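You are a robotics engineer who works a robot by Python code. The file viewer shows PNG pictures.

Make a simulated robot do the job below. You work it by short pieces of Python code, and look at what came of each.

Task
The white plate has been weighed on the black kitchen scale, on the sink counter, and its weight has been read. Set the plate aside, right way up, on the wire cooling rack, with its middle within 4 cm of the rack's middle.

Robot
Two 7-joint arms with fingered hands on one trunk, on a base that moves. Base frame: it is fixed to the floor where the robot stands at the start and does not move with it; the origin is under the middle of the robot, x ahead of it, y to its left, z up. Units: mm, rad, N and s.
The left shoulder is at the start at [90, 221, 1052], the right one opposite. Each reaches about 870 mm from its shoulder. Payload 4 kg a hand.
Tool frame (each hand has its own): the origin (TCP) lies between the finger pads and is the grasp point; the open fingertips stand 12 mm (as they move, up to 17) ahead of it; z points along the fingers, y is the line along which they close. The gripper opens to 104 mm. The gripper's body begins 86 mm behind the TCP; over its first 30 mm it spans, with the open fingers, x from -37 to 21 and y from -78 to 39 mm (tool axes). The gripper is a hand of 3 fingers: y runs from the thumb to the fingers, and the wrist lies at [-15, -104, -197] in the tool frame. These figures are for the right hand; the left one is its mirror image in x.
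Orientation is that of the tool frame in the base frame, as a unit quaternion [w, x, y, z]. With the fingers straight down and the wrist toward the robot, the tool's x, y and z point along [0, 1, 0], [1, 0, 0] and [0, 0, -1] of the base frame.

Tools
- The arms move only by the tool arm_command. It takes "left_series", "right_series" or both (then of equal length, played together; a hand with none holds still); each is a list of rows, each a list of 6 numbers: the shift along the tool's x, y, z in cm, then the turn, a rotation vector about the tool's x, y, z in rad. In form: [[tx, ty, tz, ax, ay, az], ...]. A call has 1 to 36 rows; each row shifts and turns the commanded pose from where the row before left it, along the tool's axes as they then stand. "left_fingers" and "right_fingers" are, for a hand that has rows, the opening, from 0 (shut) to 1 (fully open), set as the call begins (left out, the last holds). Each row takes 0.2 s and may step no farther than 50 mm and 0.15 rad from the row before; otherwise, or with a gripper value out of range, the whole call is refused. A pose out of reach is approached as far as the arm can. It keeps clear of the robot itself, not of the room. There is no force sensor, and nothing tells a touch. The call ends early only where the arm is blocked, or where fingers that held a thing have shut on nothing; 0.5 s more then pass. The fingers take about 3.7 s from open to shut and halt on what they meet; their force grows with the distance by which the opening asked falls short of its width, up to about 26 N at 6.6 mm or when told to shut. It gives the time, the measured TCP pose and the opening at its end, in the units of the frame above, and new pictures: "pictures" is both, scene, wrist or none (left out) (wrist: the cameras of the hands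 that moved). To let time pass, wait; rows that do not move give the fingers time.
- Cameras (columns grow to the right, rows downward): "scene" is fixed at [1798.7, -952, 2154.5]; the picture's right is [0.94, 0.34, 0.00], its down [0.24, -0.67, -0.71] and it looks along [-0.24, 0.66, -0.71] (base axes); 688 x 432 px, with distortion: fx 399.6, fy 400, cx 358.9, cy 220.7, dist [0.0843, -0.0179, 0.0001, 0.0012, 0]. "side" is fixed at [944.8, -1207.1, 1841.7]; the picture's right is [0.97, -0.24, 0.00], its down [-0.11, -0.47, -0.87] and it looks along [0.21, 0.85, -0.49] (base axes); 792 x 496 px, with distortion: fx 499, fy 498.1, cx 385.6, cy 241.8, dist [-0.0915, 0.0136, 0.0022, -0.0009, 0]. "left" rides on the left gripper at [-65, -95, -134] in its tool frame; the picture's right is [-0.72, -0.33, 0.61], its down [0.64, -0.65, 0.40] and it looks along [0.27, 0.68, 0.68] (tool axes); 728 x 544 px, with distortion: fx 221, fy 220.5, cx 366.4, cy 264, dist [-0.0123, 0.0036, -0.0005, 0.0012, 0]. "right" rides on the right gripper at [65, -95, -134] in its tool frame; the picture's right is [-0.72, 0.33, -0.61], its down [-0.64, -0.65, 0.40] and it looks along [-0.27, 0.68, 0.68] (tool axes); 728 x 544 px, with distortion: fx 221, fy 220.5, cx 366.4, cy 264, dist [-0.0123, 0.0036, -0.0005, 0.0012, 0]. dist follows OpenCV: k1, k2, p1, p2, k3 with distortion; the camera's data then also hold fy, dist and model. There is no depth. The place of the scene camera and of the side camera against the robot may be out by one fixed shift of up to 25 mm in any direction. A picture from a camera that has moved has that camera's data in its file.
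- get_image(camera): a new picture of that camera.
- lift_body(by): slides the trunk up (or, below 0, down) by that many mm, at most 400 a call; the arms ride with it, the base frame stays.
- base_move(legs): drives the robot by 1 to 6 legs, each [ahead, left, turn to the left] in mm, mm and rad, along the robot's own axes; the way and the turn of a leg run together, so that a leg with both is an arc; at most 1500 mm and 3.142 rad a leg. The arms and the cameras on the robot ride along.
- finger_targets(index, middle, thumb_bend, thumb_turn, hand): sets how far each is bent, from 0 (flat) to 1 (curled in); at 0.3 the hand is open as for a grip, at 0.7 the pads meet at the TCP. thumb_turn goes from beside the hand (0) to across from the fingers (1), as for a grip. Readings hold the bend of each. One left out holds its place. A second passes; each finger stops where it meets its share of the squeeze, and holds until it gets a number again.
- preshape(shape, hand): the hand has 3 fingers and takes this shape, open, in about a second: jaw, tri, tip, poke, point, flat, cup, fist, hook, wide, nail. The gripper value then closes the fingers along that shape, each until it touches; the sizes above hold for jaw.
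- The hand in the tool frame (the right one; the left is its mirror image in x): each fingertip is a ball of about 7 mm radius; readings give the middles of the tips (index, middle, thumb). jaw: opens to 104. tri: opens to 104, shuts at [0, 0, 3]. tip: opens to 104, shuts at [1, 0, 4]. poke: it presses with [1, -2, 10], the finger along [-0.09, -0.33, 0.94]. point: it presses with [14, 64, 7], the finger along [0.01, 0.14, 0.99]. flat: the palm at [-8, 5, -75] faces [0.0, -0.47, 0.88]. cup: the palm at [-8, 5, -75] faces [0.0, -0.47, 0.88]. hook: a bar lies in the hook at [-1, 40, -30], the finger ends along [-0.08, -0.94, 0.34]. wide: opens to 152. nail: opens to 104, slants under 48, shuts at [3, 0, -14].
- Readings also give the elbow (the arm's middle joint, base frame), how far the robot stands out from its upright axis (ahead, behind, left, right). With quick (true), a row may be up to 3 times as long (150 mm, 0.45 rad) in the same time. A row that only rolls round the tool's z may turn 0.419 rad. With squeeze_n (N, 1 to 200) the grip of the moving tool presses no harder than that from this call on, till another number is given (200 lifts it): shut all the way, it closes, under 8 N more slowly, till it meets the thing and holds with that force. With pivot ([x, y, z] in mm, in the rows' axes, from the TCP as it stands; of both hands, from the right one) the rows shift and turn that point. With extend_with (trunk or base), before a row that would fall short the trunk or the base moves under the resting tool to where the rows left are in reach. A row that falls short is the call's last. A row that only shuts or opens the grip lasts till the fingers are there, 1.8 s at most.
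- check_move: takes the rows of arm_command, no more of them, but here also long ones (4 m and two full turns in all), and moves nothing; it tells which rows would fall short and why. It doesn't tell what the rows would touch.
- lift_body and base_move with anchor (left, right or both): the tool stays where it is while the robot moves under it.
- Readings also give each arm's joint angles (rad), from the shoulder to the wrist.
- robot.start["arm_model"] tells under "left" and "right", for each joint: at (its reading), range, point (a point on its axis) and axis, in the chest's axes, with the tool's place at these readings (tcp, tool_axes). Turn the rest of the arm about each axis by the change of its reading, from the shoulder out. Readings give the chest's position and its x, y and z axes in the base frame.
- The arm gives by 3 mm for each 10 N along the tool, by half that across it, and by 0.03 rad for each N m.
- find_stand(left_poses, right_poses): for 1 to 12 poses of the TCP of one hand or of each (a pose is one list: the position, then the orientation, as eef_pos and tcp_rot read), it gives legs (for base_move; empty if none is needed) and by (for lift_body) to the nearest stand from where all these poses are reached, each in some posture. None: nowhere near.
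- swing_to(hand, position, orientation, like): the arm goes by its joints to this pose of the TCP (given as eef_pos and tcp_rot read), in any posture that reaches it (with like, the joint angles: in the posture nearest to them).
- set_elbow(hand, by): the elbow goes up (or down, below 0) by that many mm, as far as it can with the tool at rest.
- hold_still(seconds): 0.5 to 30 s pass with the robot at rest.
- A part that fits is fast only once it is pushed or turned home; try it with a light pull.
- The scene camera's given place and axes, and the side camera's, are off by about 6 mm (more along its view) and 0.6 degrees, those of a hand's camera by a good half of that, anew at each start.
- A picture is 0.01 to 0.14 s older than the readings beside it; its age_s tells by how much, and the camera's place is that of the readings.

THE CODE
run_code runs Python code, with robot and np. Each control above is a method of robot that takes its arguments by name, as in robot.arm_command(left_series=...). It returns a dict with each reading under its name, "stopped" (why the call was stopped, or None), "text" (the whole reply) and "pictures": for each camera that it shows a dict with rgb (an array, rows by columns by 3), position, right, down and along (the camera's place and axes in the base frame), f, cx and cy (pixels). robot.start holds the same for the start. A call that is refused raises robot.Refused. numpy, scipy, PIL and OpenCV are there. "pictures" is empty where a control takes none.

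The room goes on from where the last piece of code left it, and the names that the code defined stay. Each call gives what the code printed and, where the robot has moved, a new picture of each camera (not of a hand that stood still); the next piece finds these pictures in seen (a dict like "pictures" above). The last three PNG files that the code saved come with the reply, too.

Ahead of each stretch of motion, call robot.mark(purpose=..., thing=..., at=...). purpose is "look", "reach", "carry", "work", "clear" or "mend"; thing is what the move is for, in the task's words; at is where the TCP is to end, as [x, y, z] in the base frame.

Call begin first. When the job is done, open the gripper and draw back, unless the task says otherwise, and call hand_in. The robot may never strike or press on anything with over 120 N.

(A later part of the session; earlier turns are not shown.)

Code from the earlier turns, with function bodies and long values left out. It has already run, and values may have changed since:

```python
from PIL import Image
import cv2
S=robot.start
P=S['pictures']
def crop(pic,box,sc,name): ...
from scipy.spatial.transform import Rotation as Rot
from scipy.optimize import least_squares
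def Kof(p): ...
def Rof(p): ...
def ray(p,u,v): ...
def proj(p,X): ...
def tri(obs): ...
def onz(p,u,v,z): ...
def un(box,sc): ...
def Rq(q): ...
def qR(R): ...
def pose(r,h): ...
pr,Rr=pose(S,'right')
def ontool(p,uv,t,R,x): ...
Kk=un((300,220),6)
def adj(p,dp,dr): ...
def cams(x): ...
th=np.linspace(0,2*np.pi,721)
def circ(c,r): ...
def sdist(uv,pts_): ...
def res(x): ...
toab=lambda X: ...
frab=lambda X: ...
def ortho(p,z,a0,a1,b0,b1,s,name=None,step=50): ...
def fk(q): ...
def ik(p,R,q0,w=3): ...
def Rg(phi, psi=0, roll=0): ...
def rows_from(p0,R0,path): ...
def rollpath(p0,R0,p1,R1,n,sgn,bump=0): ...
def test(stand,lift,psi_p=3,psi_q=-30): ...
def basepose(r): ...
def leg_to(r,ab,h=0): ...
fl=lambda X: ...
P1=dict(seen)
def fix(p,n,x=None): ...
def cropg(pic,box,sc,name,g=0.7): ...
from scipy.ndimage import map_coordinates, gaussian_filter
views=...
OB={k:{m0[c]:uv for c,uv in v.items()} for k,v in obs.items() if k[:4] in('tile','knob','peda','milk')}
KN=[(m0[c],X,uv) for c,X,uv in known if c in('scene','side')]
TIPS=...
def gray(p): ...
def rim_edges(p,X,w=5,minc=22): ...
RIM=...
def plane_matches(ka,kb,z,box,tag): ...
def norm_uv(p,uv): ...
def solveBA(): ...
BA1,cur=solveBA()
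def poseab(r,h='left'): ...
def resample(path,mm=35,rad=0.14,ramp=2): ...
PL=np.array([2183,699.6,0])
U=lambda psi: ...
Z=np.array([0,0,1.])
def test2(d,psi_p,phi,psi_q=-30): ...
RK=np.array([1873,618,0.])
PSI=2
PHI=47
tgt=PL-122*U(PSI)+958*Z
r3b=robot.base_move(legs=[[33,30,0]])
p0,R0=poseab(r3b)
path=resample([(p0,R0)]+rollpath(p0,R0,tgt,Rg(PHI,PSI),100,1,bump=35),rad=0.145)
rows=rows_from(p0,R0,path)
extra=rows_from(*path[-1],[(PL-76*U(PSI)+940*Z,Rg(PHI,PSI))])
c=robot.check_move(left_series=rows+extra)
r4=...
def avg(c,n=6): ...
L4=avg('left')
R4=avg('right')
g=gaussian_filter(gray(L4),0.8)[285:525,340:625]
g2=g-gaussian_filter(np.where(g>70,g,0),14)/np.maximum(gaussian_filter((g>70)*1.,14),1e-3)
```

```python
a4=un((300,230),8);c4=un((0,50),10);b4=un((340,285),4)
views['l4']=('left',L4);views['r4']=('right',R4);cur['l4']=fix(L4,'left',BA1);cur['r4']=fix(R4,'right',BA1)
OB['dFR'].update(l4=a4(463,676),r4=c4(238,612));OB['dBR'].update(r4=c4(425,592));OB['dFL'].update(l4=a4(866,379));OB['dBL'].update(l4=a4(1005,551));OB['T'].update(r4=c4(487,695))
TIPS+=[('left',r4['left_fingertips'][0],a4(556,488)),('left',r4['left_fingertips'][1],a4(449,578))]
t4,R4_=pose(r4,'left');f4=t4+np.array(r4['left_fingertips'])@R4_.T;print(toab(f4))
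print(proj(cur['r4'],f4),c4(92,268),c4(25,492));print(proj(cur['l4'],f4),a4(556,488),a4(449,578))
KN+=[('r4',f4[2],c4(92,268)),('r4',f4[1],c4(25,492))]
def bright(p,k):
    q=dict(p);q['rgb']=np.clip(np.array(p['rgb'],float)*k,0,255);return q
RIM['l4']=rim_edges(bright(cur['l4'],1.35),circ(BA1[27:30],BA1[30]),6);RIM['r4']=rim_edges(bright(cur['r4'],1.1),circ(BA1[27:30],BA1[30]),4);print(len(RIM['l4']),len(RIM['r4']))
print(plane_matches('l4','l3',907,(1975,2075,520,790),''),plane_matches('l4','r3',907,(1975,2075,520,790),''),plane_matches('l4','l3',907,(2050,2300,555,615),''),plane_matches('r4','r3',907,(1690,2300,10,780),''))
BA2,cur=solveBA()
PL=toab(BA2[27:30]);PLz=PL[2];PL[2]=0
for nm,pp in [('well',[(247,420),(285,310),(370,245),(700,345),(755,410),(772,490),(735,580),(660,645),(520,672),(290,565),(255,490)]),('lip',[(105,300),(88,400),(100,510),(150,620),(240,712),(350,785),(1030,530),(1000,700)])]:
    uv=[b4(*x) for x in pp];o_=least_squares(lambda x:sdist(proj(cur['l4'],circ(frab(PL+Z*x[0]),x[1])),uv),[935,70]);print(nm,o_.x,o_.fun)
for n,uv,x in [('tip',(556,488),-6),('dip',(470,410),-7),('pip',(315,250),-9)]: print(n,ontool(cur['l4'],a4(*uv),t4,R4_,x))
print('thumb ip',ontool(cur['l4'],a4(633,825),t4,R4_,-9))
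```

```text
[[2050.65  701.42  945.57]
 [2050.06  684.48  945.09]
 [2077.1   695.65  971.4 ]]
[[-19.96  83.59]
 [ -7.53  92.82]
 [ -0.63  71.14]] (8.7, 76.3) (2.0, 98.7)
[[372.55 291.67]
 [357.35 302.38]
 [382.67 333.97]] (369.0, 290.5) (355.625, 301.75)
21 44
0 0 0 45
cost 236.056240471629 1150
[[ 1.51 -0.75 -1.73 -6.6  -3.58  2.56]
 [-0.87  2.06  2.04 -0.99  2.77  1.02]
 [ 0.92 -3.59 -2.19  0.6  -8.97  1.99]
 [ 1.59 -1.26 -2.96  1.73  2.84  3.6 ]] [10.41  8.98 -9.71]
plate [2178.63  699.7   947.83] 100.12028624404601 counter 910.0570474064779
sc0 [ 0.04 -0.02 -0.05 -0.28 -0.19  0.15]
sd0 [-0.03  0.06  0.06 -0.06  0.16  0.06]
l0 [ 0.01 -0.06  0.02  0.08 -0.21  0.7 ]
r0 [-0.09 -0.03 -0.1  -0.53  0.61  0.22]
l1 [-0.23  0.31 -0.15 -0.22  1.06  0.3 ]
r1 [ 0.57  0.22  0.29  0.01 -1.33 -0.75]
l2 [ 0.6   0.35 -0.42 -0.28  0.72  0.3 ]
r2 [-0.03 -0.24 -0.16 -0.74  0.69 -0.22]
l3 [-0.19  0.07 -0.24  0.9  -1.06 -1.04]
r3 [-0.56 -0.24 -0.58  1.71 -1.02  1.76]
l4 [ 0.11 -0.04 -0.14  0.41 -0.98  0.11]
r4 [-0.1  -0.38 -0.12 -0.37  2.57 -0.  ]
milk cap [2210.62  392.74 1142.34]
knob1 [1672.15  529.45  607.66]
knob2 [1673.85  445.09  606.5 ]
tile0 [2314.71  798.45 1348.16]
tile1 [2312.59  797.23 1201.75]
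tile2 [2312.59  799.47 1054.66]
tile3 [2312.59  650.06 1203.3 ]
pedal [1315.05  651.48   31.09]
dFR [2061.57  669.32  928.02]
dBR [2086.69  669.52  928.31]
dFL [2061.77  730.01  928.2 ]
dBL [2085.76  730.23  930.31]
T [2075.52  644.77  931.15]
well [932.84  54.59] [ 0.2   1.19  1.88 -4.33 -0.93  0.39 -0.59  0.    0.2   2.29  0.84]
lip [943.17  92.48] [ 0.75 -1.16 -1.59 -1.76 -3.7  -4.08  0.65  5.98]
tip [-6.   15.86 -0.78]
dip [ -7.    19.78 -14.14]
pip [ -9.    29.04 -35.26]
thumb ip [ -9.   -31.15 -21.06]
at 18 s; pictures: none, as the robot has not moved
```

```python
def report(x,cs):
    ks=list(OB);XX=x[32+6*len(views):].reshape(-1,3)
    for c,X,uv in KN: print('KN',c,proj(cs[c],X)[0]-uv)
    for n,X,uv in TIPS:
        t,R=pose(S,n);print('TIP',n,proj(fix(P[n],n,x),t+R@np.array(X))[0]-uv)
    for j,k in enumerate(ks): print(k,{c:tuple(np.round(proj(cs[c],XX[j])[0]-uv,1).tolist()) for c,uv in OB[k].items()})
    for c in RIM:
        d=sdist(proj(cs[c],circ(x[27:30],x[30])),RIM[c]);print(c,len(d),d.mean().round(2),d.std().round(2))
report(BA2,cur)
im=np.clip((L4['rgb']/255)**0.7*255,0,255).astype(np.uint8);im=cv2.resize(im,None,fx=2,fy=2,interpolation=cv2.INTER_CUBIC)
for q in RIM['l4']: cv2.circle(im,tuple(np.round(q*2+0.5).astype(int)),2,(255,0,0),-1)
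for q in proj(cur['l4'],circ(BA2[27:30],BA2[30]))[::6]: cv2.circle(im,tuple(np.round(q*2+0.5).astype(int)),1,(0,255,0),-1)
Image.fromarray(im).save('a.png')
_=ortho(cur['l4'],929,1680,2120,380,850,2,'b.png');_=ortho(cur['l2'],929,1680,2120,380,850,2,'c.png')
```

```text
KN sd0 [-1.37  0.15]
KN sd0 [-0.17  0.01]
KN sd0 [ 0.92 -0.35]
KN sd0 [-0.28  0.79]
KN sc0 [-0.2   0.01]
KN sc0 [ 0.46 -0.36]
KN r4 [-2.45 -1.6 ]
KN r4 [-2.61 -2.7 ]
TIP left [0.32 0.51]
TIP left [ 0.2  -0.45]
TIP left [-2.99 -3.38]
TIP right [0.12 2.23]
TIP right [0.1  2.09]
TIP right [ 0.14 -0.75]
TIP left [1.38 0.48]
TIP left [-0.16 -0.25]
milk cap {'sc0': (-0.0, 0.2), 'sd0': (-0.2, -0.4), 'r0': (0.9, 0.2), 'l0': (0.0, 0.3)}
knob1 {'l0': (0.5, -0.4), 'r0': (-0.2, -0.1), 'sd0': (-2.0, -0.2), 'l1': (-1.3, 0.1), 'r1': (0.2, 0.2)}
knob2 {'l0': (0.1, -0.4), 'r0': (-0.1, -0.1), 'sd0': (-0.8, 0.2), 'l1': (-0.8, -0.1), 'r1': (0.0, 0.2)}
tile0 {'l0': (-0.5, 0.2), 'r0': (-0.2, -1.4), 'sd0': (-0.0, 0.2), 'l1': (-0.1, 0.3), 'l2': (0.1, -0.5), 'l3': (0.2, 0.0)}
tile1 {'l0': (0.3, 0.0), 'r0': (-0.1, 0.2), 'sd0': (-0.0, -0.5)}
tile2 {'l0': (-0.2, -0.0), 'r0': (0.0, 0.1), 'sd0': (-0.0, 0.0)}
tile3 {'l0': (-0.1, 0.1), 'r0': (0.1, 0.2), 'sd0': (-0.0, -0.1)}
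pedal {'l0': (-0.1, -0.1), 'r0': (-0.2, 0.0), 'sd0': (0.2, -0.0), 'sc0': (-0.2, 0.1)}
dFR {'r3': (-0.9, -0.2), 'l3': (0.2, 0.1), 'l2': (-0.3, 0.6), 'l1': (0.0, -0.1), 'r1': (0.2, 0.1), 'sc0': (-0.4, 0.2), 'sd0': (-0.1, -0.5), 'l4': (0.1, 0.2), 'r4': (0.7, 0.3)}
dBR {'r3': (-0.3, -0.2), 'l3': (0.1, 0.2), 'l2': (-0.0, -0.2), 'l1': (0.9, -0.1), 'r1': (0.1, 0.0), 'sc0': (0.7, 0.1), 'r4': (0.0, 0.0)}
dFL {'l3': (0.1, 0.0), 'l2': (-0.1, 0.3), 'sc0': (-0.2, -0.4), 'sd0': (0.3, 0.3), 'l4': (0.0, 0.1)}
dBL {'l3': (-0.1, 0.4), 'l2': (0.0, 0.2), 'l4': (-0.0, 0.2)}
T {'r3': (-0.1, -0.3), 'l3': (0.2, 0.1), 'l2': (-0.0, 0.1), 'l1': (0.0, -0.0), 'r1': (0.3, -0.0), 'sc0': (0.1, 0.2), 'sd0': (0.1, 0.2), 'r4': (0.0, 0.1)}
sc0 35 -0.02 0.14
sd0 53 0.05 0.41
l1 46 0.19 0.17
r1 27 0.12 0.14
l2 34 0.12 0.22
r2 23 -0.01 0.1
l3 43 0.04 0.19
r3 51 -0.02 0.17
l4 21 -1.04 2.9
r4 44 -0.06 0.24
at 18 s; pictures: a.png, b.png, c.png
```

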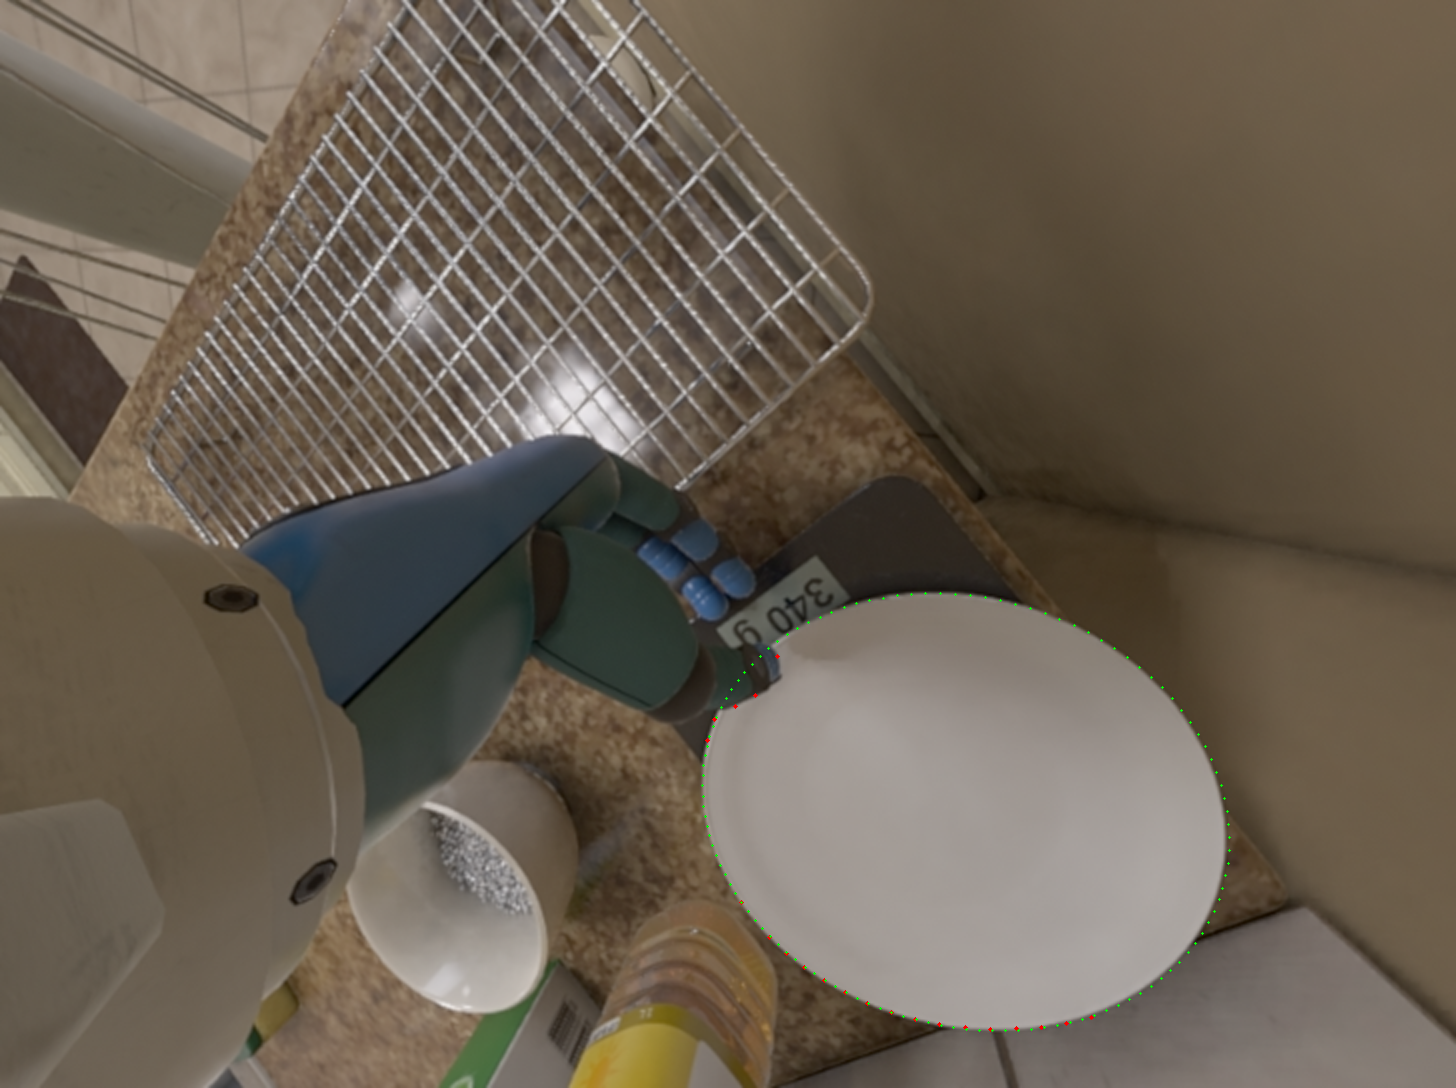

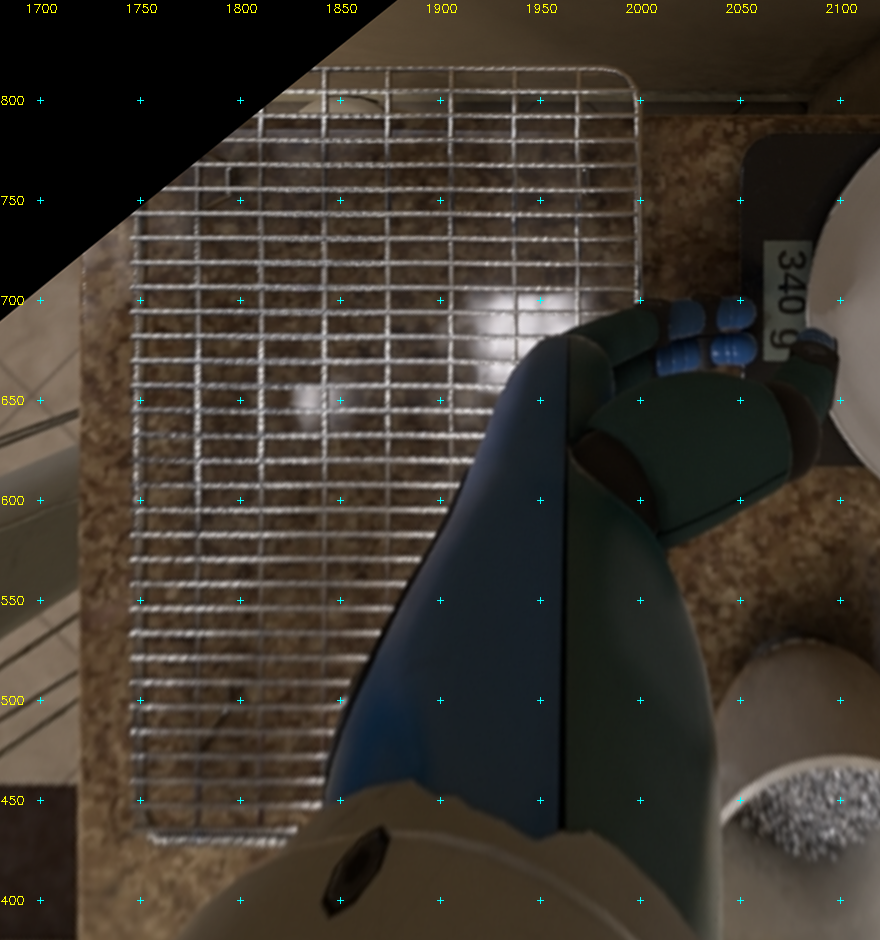

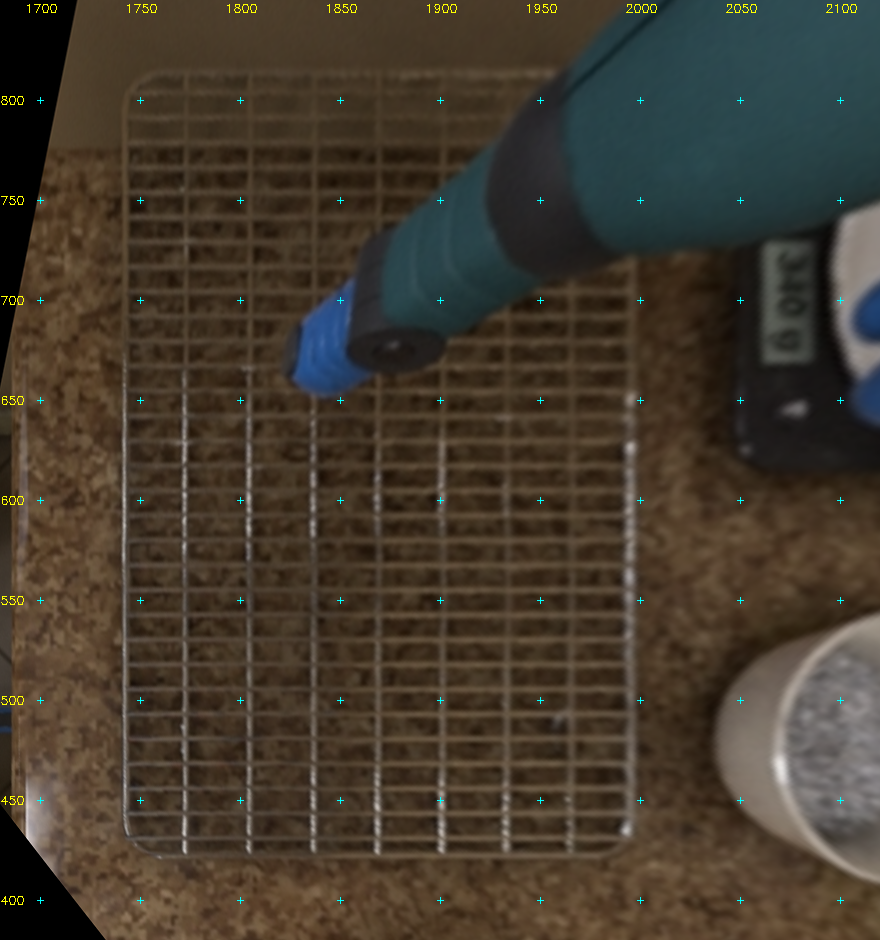

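```python
cropg(L4,(315,240,400,320),14,'a.png',0.45)
g=gray(R4)[85:140,0:150];Image.fromarray(np.clip((g-10)*5,0,255).astype(np.uint8)).resize((150*9,55*9),Image.BICUBIC).save('b.png')
cropg(P1['side'],(480,230,580,320),11,'c.png')
rc0=cur['r0']
for n,uv in [('dip',(470,175)),('pip',(558,130))]:
    for x in (13,15,17,19): print('open',n,ontool(rc0,Kk(*uv),pr,Rr,x))
for x in (7,8,9,10): print('open th ip',ontool(rc0,Kk(215,848),pr,Rr,x))
for n,uv in [('dip',(510,335)),('pip',(365,180))]:
    for x in (13,15,17,19): print('now',n,ontool(cur['l4'],a4(*uv),t4,R4_,-x))
for x in (7,8,9,10): print('now th ip',ontool(cur['l4'],a4(633,825),t4,R4_,-x))
for uv in [(590,722),(680,760),(770,788)]: print('step',toab(onz(cur['r4'],*c4(*uv),928.2)))
```

```text
open dip [ 13.    58.94 -10.07]
open dip [ 15.    53.24 -14.83]
open dip [ 17.    47.55 -19.59]
open dip [ 19.    41.85 -24.36]
open pip [ 13.    53.51 -31.74]
open pip [ 15.    48.01 -35.7 ]
open pip [ 17.    42.52 -39.65]
open pip [ 19.    37.02 -43.61]
open th ip [  7.   -48.47 -13.07]
open th ip [  8.   -49.24 -15.17]
open th ip [  9.   -50.01 -17.26]
open th ip [ 10.   -50.77 -19.35]
now dip [-13.    27.2  -10.79]
now dip [-15.    22.68 -15.48]
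now dip [-17.    18.16 -20.17]
now dip [-19.    13.64 -24.85]
now pip [-13.    41.15 -27.56]
now pip [-15.    36.11 -31.62]
now pip [-17.    31.07 -35.69]
now pip [-19.    26.03 -39.75]
now th ip [ -7.   -28.97 -17.05]
now th ip [ -8.   -30.06 -19.06]
now th ip [ -9.   -31.15 -21.06]
now th ip [-10.   -32.24 -23.06]
step [2085.35  639.28  928.2 ]
step [2090.33  628.69  928.2 ]
step [2097.27  619.77  928.2 ]
at 18 s; pictures: a.png, b.png, c.png
```

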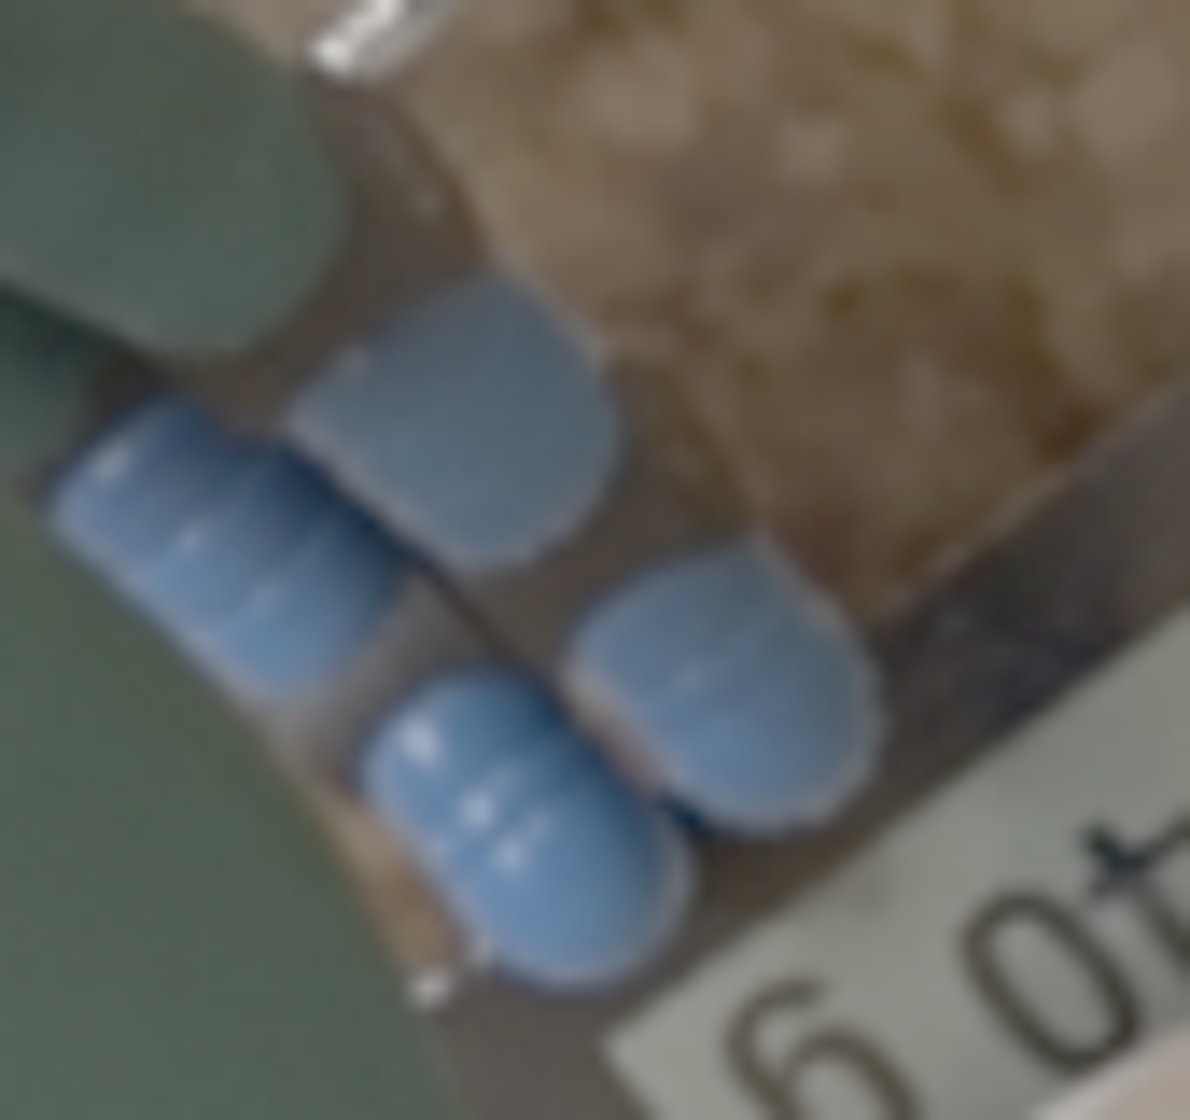

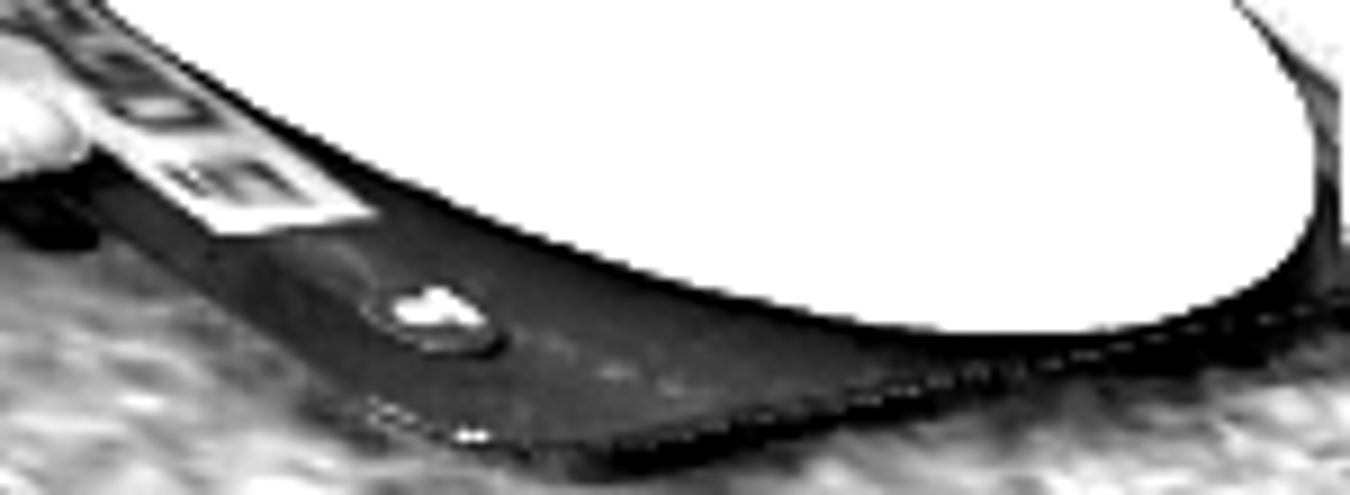

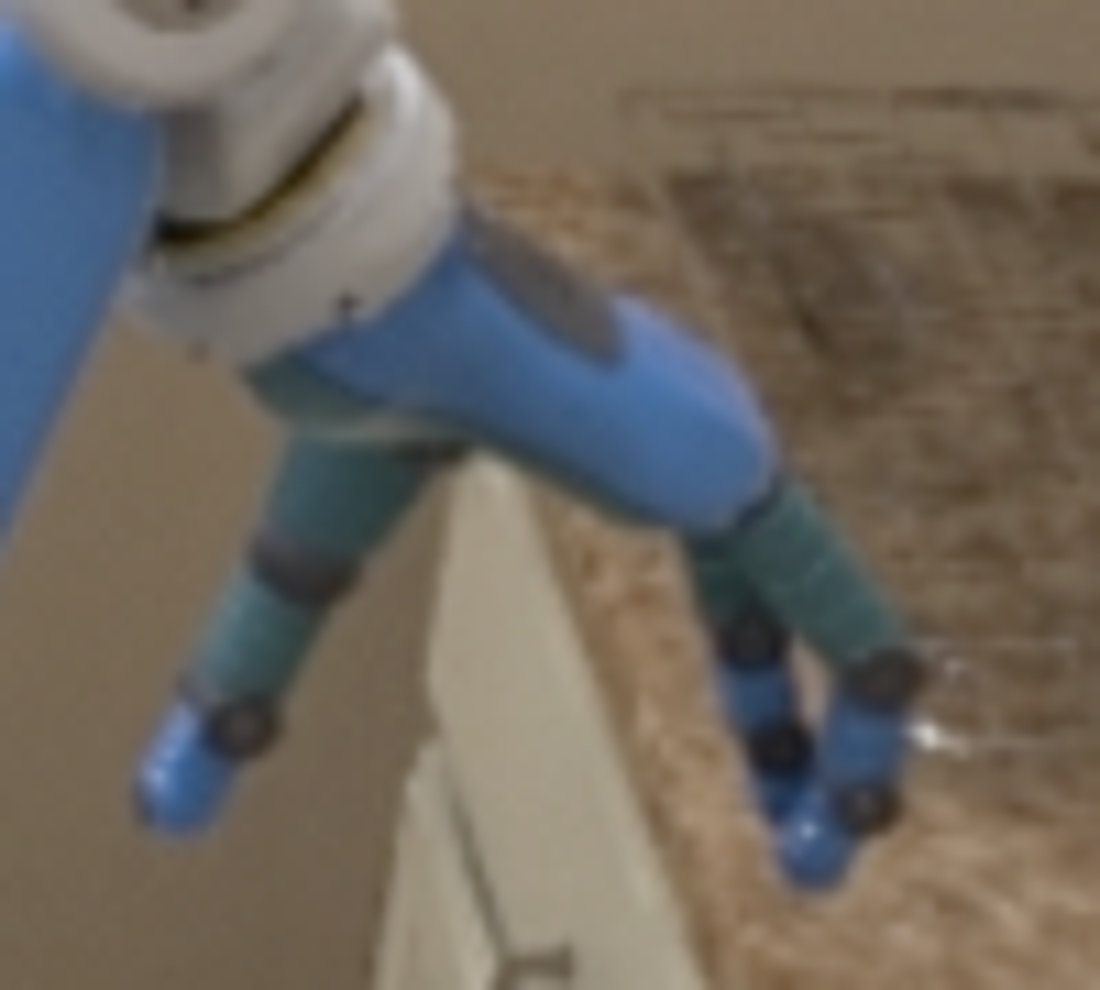

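```python
def tips(r):
    p,R=poseab(r);return p+np.array(r['left_fingertips'])@R.T
def go(r,keys,mm=20,rad=0.1,ramp=1,hold=0,**kw):
    p0,R0=poseab(r);path=resample([(p0,R0)]+keys,mm,rad,ramp);rows=rows_from(p0,R0,path)+[[0]*6]*hold
    q=robot.arm_command(left_series=rows,**kw);p,R=poseab(q)
    print('rows',len(rows),'stopped',q['stopped'],'t',q['time'],'tcp',p,'err',p-keys[-1][0],'rot err',np.degrees(Rot.from_matrix(R@keys[-1][1].T).as_rotvec()),'gap',q['left_finger_gap'])
    print(q['left_fingertips'],q['left_bend'],q['left_joint angles']);print(tips(q));return q
PHI=44;Rp=Rg(PHI,PSI);u=U(PSI)
fb=np.array([0,18.0,3.85])
keys=[(PL-rr*u+z*Z-Rp@fb,Rp) for rr,z in [(114,937),(106,935.6),(91,935.3)]]
robot.mark(purpose='reach',thing='white plate',at=fl(keys[-1][0]))
r5=go(r4,keys,mm=9)
def fitplate(p,c0,w=10,free=False,k=1.45):
    c=np.array(c0,float)
    for ww in (w,3):
        e=rim_edges2(p,circ3(c),ww)
        f=(lambda x:x) if free else (lambda x:np.r_[x,c[3:]])
        o=least_squares(lambda x:sdist(proj(p,circ3(f(x))),e),c if free else c[:3],loss='cauchy',f_scale=0.5);c=f(o.x)
    return c,len(e),np.median(np.abs(o.fun))
def circ3(c,r=100.1):
    X=np.c_[r*np.cos(th),r*np.sin(th),0*th]@Rot.from_rotvec(np.radians([c[3],c[4],0])).as_matrix().T+c[:3];return frab(X)
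def rim_edges2(p,X,w):
    g=np.array(p['rgb'],float);uv=proj(p,X);c=uv.mean(0);out=[]
    for i in range(0,len(uv)-1,6):
        t=uv[i+1]-uv[i];n=np.array([t[1],-t[0]]);n/=np.linalg.norm(n)
        if n@(uv[i]-c)<0:n=-n
        s=np.arange(-w-2,w+2.01,0.125);q=uv[i]+s[:,None]*n
        if q.min()<1 or q[:,0].max()>g.shape[1]-2 or q[:,1].max()>g.shape[0]-2: continue
        col=np.array([map_coordinates(g[...,k],[q[:,1],q[:,0]],order=1) for k in range(3)]).T
        v=gaussian_filter(col.min(1),4);d=-np.gradient(v);j=16+np.argmax(d[16:-16]);ci,co=col[j-16],col[j+16]
        if ci.min()-co.min()<15 or ci.min()<0.7*ci.max() or co[2]>co[0]+6 or co[1]>co[0]+3: continue
        out.append(q[j])
    return np.array(out)
print('before',fitplate(cur['l4'],[*PL[:2],PLz,0,0],4),fitplate(cur['l4'],[*PL[:2],PLz,0,0],4,True))
L5=fix(avg('left',3),'left',BA2);print('now',fitplate(L5,[PL[0]+2,PL[1],PLz,0,0],8),fitplate(L5,[PL[0]+2,PL[1],PLz,0,0],8,True))
cropg(L5,(290,220,450,380),7,'a.png',0.55);R5=fix(avg('right',3),'right',BA2);cropg(R5,(0,50,100,145),10,'b.png')
```

```text
rows 6 stopped None t 19.6 tcp [2094.94  692.77  954.2 ] err [-2.47 -4.09  3.28] rot err [-0.05  0.62 -0.06] gap 23.7
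[[-6.1, 17.4, 4.1], [11.0, 16.4, 2.9], [-0.3, -19.7, 2.7]] [0.61, 0.63, 0.61, 1.0] [1.196, 0.899, -0.956, 0.977, 1.337, -1.485, -2.826]
[[2085.43  698.55  938.93]
 [2085.86  681.45  940.5 ]
 [2110.68  693.61  966.33]]
before (array([2178.15,  699.03,  947.41,    0.  ,    0.  ]), 113, np.float64(0.2561621726750686)) (array([2178.43,  699.36,  947.11,   -0.43,   -0.1 ]), 113, np.float64(0.12141854860955106))
now (array([2181.44,  699.09,  947.59,    0.  ,    0.  ]), 105, np.float64(0.15526027884273097)) (array([2181.81,  699.38,  947.05,   -0.41,   -0.2 ]), 104, np.float64(0.11253897725124276))
at 20 s; pictures: scene, left, side, a.png, b.png
```

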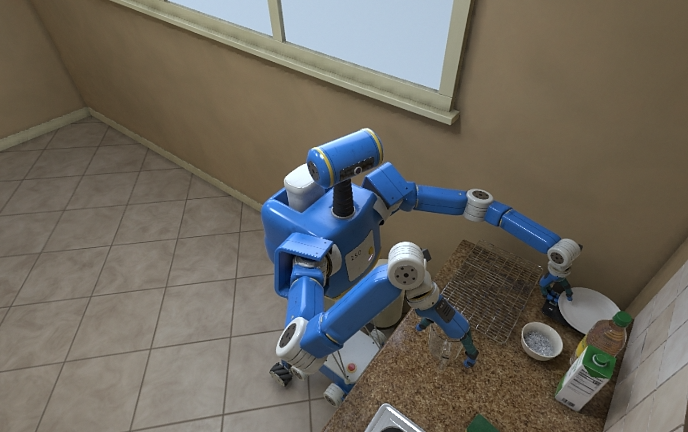

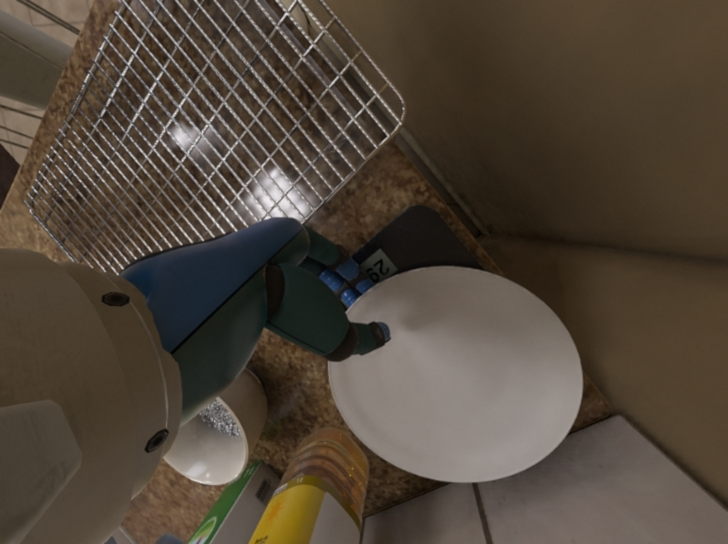

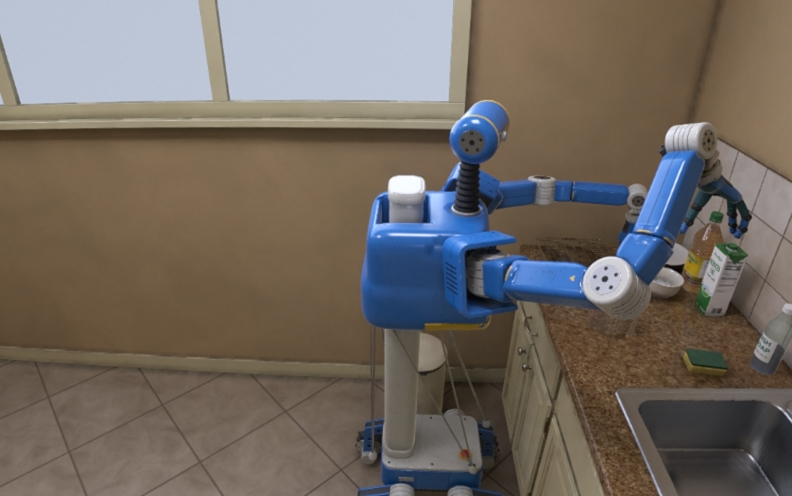

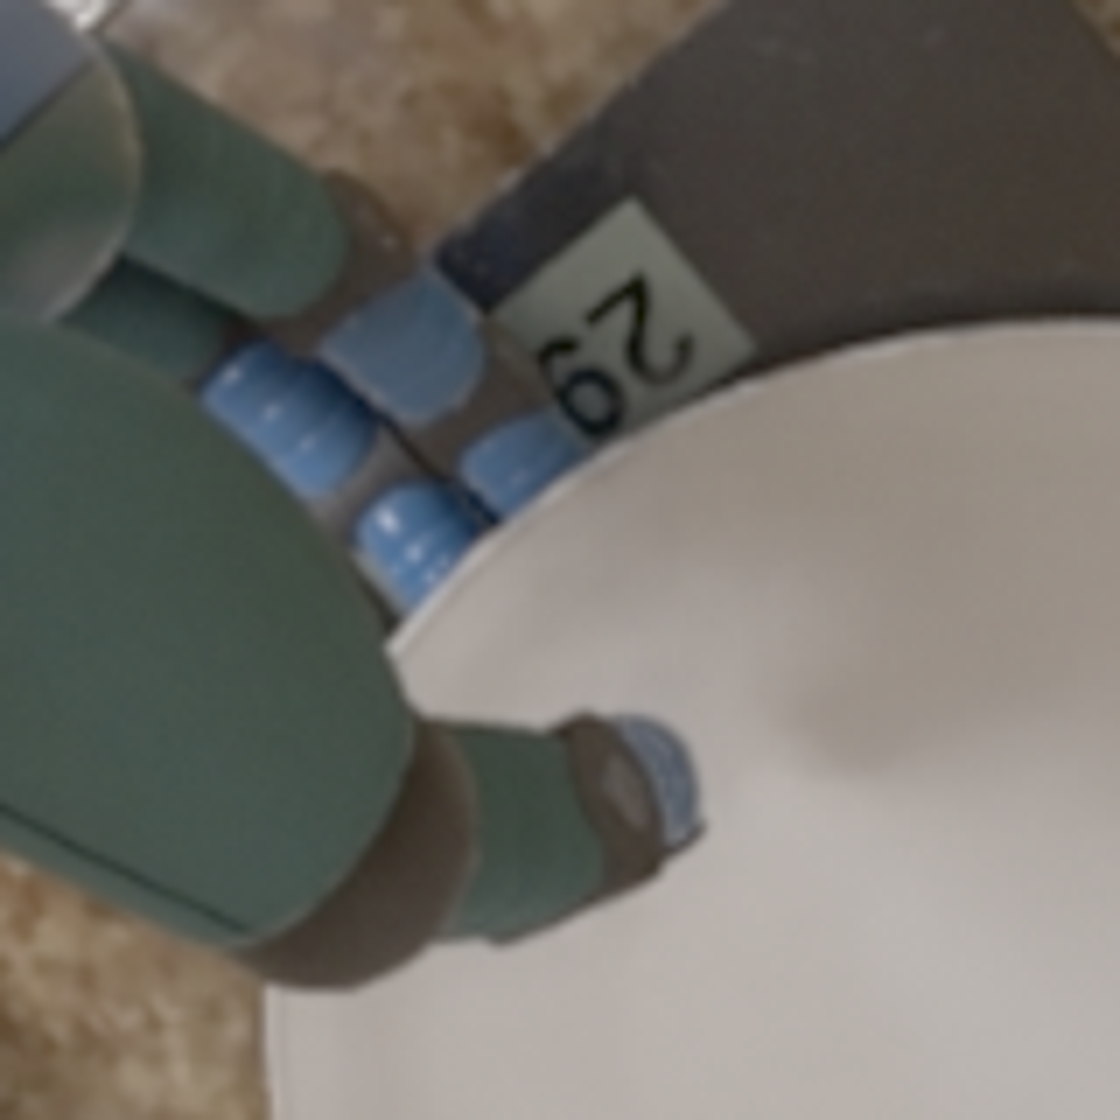

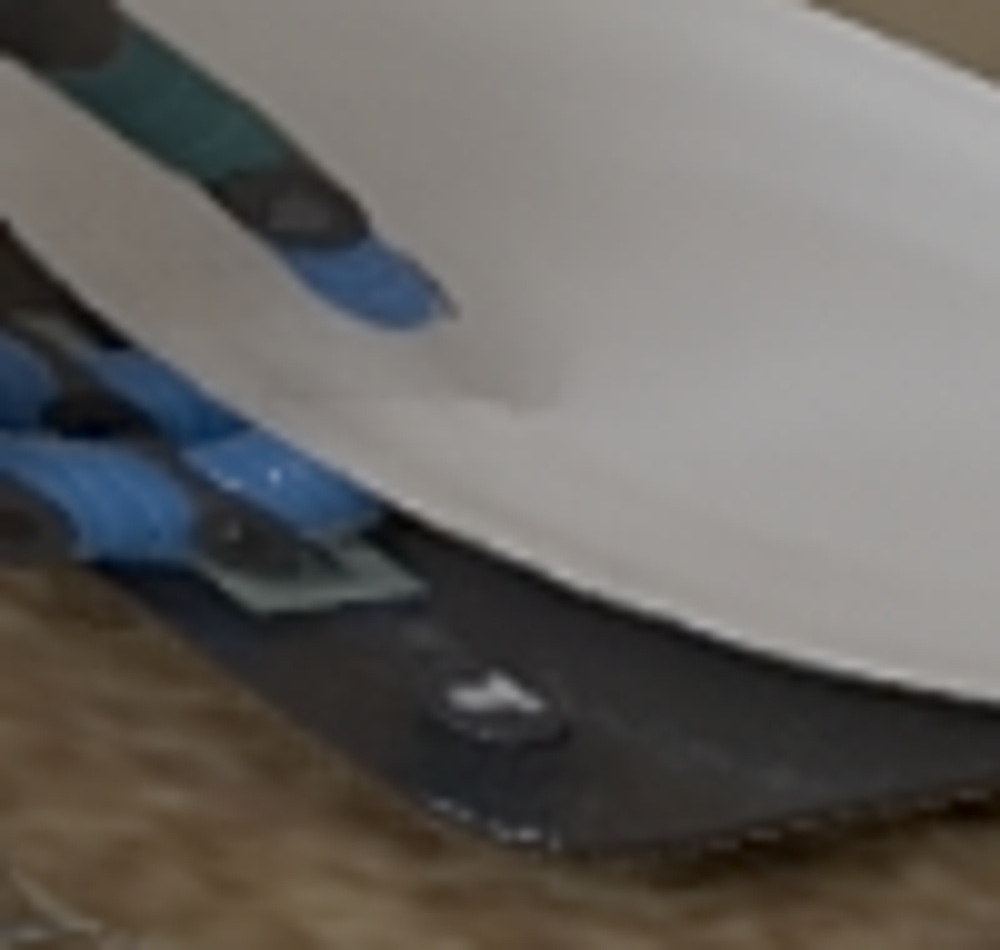

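```python
t5,R5_=pose(r5,'left');f5=frab(tips(r5))
print(proj(R5,f5),c4(370,280),c4(320,495))
for n,uv,xs in [('mid tip',(320,495),(11,)),('mid dip disc',(262,562),(18,)),('mid dip axis',(215,500),(11,)),('mid pip disc',(15,525),(20,)),('thumb tip',(370,280),(0,)),('thumb ip disc',(300,208),(8,))]:
    for x in xs:
        X=ontool(R5,c4(*uv),t5,R5_,x);print(n,X,toab(t5+R5_@X))
a5=un((290,220),7)
print('dFL now',toab(onz(L5,*a5(633,197),928.2)),' dFR (right cam)',toab(onz(R5,*c4(425,592),928.3)))
print(r5['text'])
```

```text
[[19.26 89.51]
 [30.06 96.69]
 [34.52 76.73]] (36.5, 77.5) (31.5, 99.0)
mid tip [11.   19.59  6.53] [2086.2   681.46  935.67]
mid dip disc [18.   34.06 -1.58] [2070.52  673.92  931.08]
mid dip axis [11.   28.54 -4.24] [2072.26  680.99  936.87]
mid pip disc [ 20.    43.68 -31.46] [2042.57  670.98  945.21]
thumb tip [  0.   -20.14   5.08] [2112.68  693.38  964.97]
thumb ip disc [  8.   -28.34 -16.5 ] [2103.36  685.07  985.97]
dFL now [2062.08  729.69  928.2 ]  dFR (right cam) [2086.59  667.31  928.3 ]
time: 19.6
left_eef_pos: [2205.3, 73.1, 954.2]
left_tcp_rot: [0.236, -0.565, 0.729, -0.305]
left_finger_gap: 23.7
left_shape: jaw
left_bend: [0.61, 0.63, 0.61, 1.0]
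left_fingertips: [[-6.1, 17.4, 4.1], [11.0, 16.4, 2.9], [-0.3, -19.7, 2.7]]
left_joint angles: [1.196, 0.899, -0.956, 0.977, 1.337, -1.485, -2.826]
left_elbow: [1850.3, 229.1, 1154.5]
right_eef_pos: [1837.4, -475.0, 1355.2]
right_tcp_rot: [0.0, 0.802, 0.598, 0.0]
right_finger_gap: 103.7
right_shape: jaw
right_bend: [0.3, 0.3, 0.3, 0.97]
right_fingertips: [[5.9, 58.1, 2.5], [-11.7, 59.2, 3.9], [-0.3, -58.4, 1.7]]
right_joint angles: [1.667, 1.251, -0.627, 1.539, -1.702, 1.904, -2.517]
right_elbow: [1543.0, -562.6, 1316.4]
left joints allow a turn about the tool's z of: [0.524, -2.443]
trunk travel left (down, up): [-593.0, 347.0]
robot x, y, heading: [1395.6, -53.5, -0.291]
stands out: [766.0, 342.0, 468.0, 522.0]
chest position: [1397.3, -56.4, 1177.6]
chest axes: [[0.958, -0.2869, -0.0013], [0.2869, 0.958, 0.0006], [0.0011, -0.0009, 1.0]]
at 20 s; pictures: none, as the robot has not moved
```

```python
DZ=3.3
p,R=poseab(r5)
robot.mark(purpose='reach',thing='white plate',at=fl(p+2*Z))
r6=go(r5,[(p+2*Z,R)],ramp=0,hold=3,left_fingers=0,squeeze_n=14)
def look(c0,w=10,box=(290,220,450,380),rbox=(0,50,100,145)):
    Lx=fix(avg('left',2),'left',BA2);f=fitplate(Lx,c0,w,True);print('plate',f)
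    cropg(Lx,box,7,'a.png',0.55);Rx=fix(avg('right',2),'right',BA2);cropg(Rx,rbox,1000/(rbox[2]-rbox[0]),'b.png');return Lx,Rx,f[0]
L6,R6,c6=look([2187,700,949,0,2])
```

```text
rows 4 stopped None t 20.8 tcp [2096.15  693.96  954.4 ] err [ 1.21  1.19 -1.8 ] rot err [-0.   -0.26 -0.1 ] gap 9.3
[[-6.1, 17.4, 4.1], [10.5, 17.6, 4.0], [0.1, -6.8, 3.5]] [0.61, 0.63, 0.73, 1.0] [1.199, 0.895, -0.956, 0.972, 1.335, -1.485, -2.827]
[[2086.72  699.75  939.09]
 [2087.05  683.16  939.03]
 [2103.41  694.1   956.81]]
plate (array([2182.83,  699.14,  945.97,   -0.6 ,   -0.14]), 107, np.float64(0.12255518938080787))
at 21 s; pictures: scene, left, side, a.png, b.png
```

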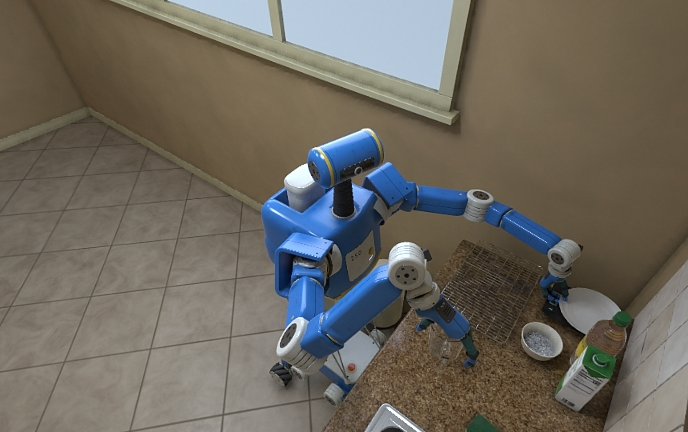

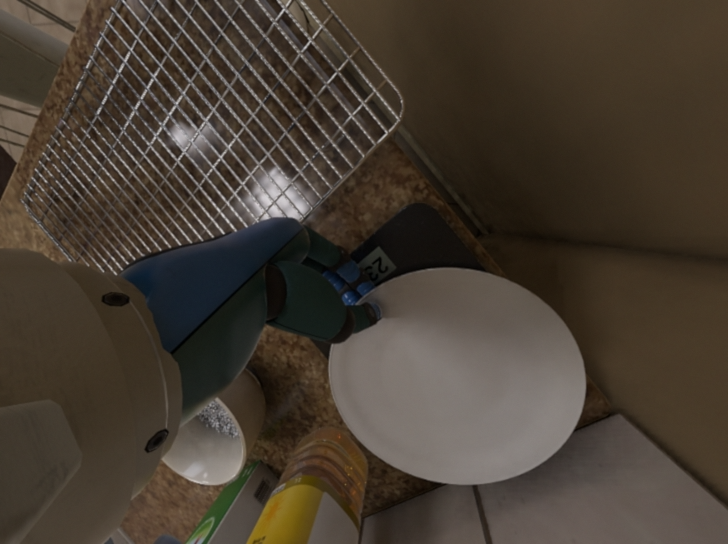

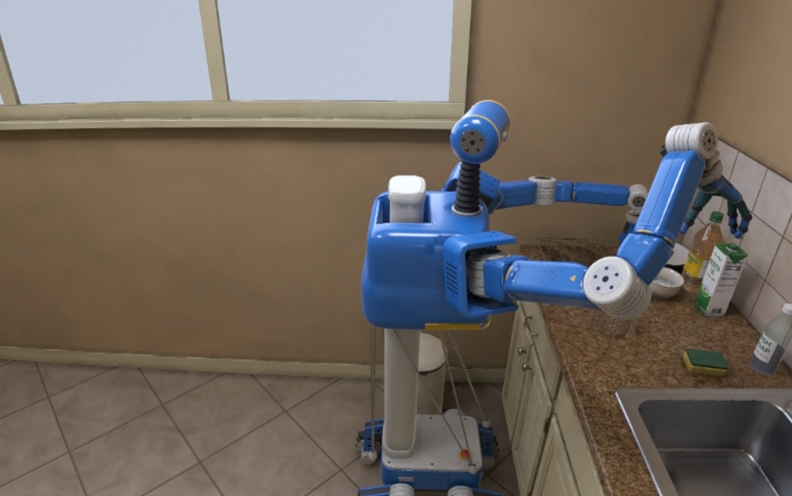

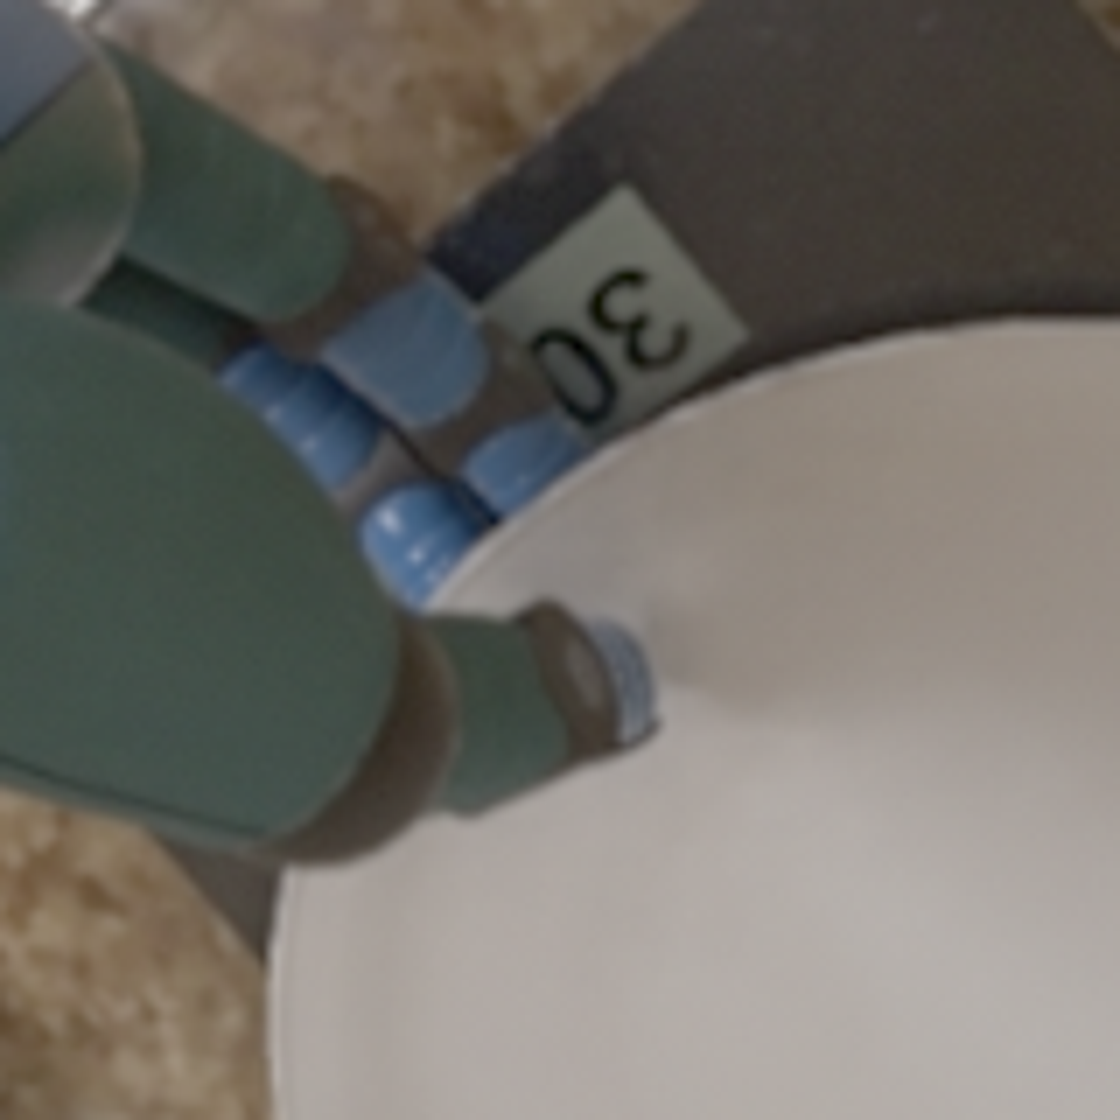

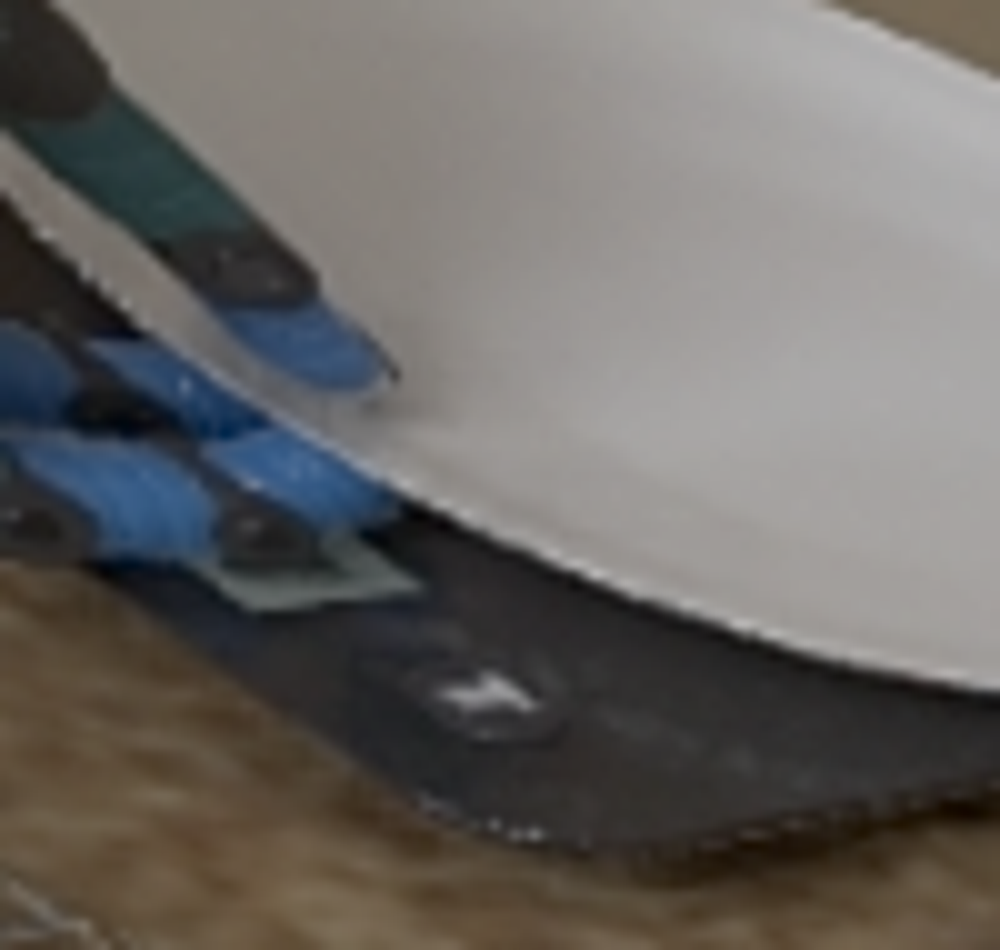

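```python
g=robot.get_image(camera='left');print(g['text']);print(g.keys())
L6,R6,c6=look([2183,700,947,0,0])
```

```text
taken
dict_keys(['stopped', 'text', 'taken', 'pictures'])
plate (array([2185.83,  699.94,  945.5 ,   -0.43,    0.24]), 108, np.float64(0.11241066185715605))
at 21 s; pictures: a.png, b.png
```

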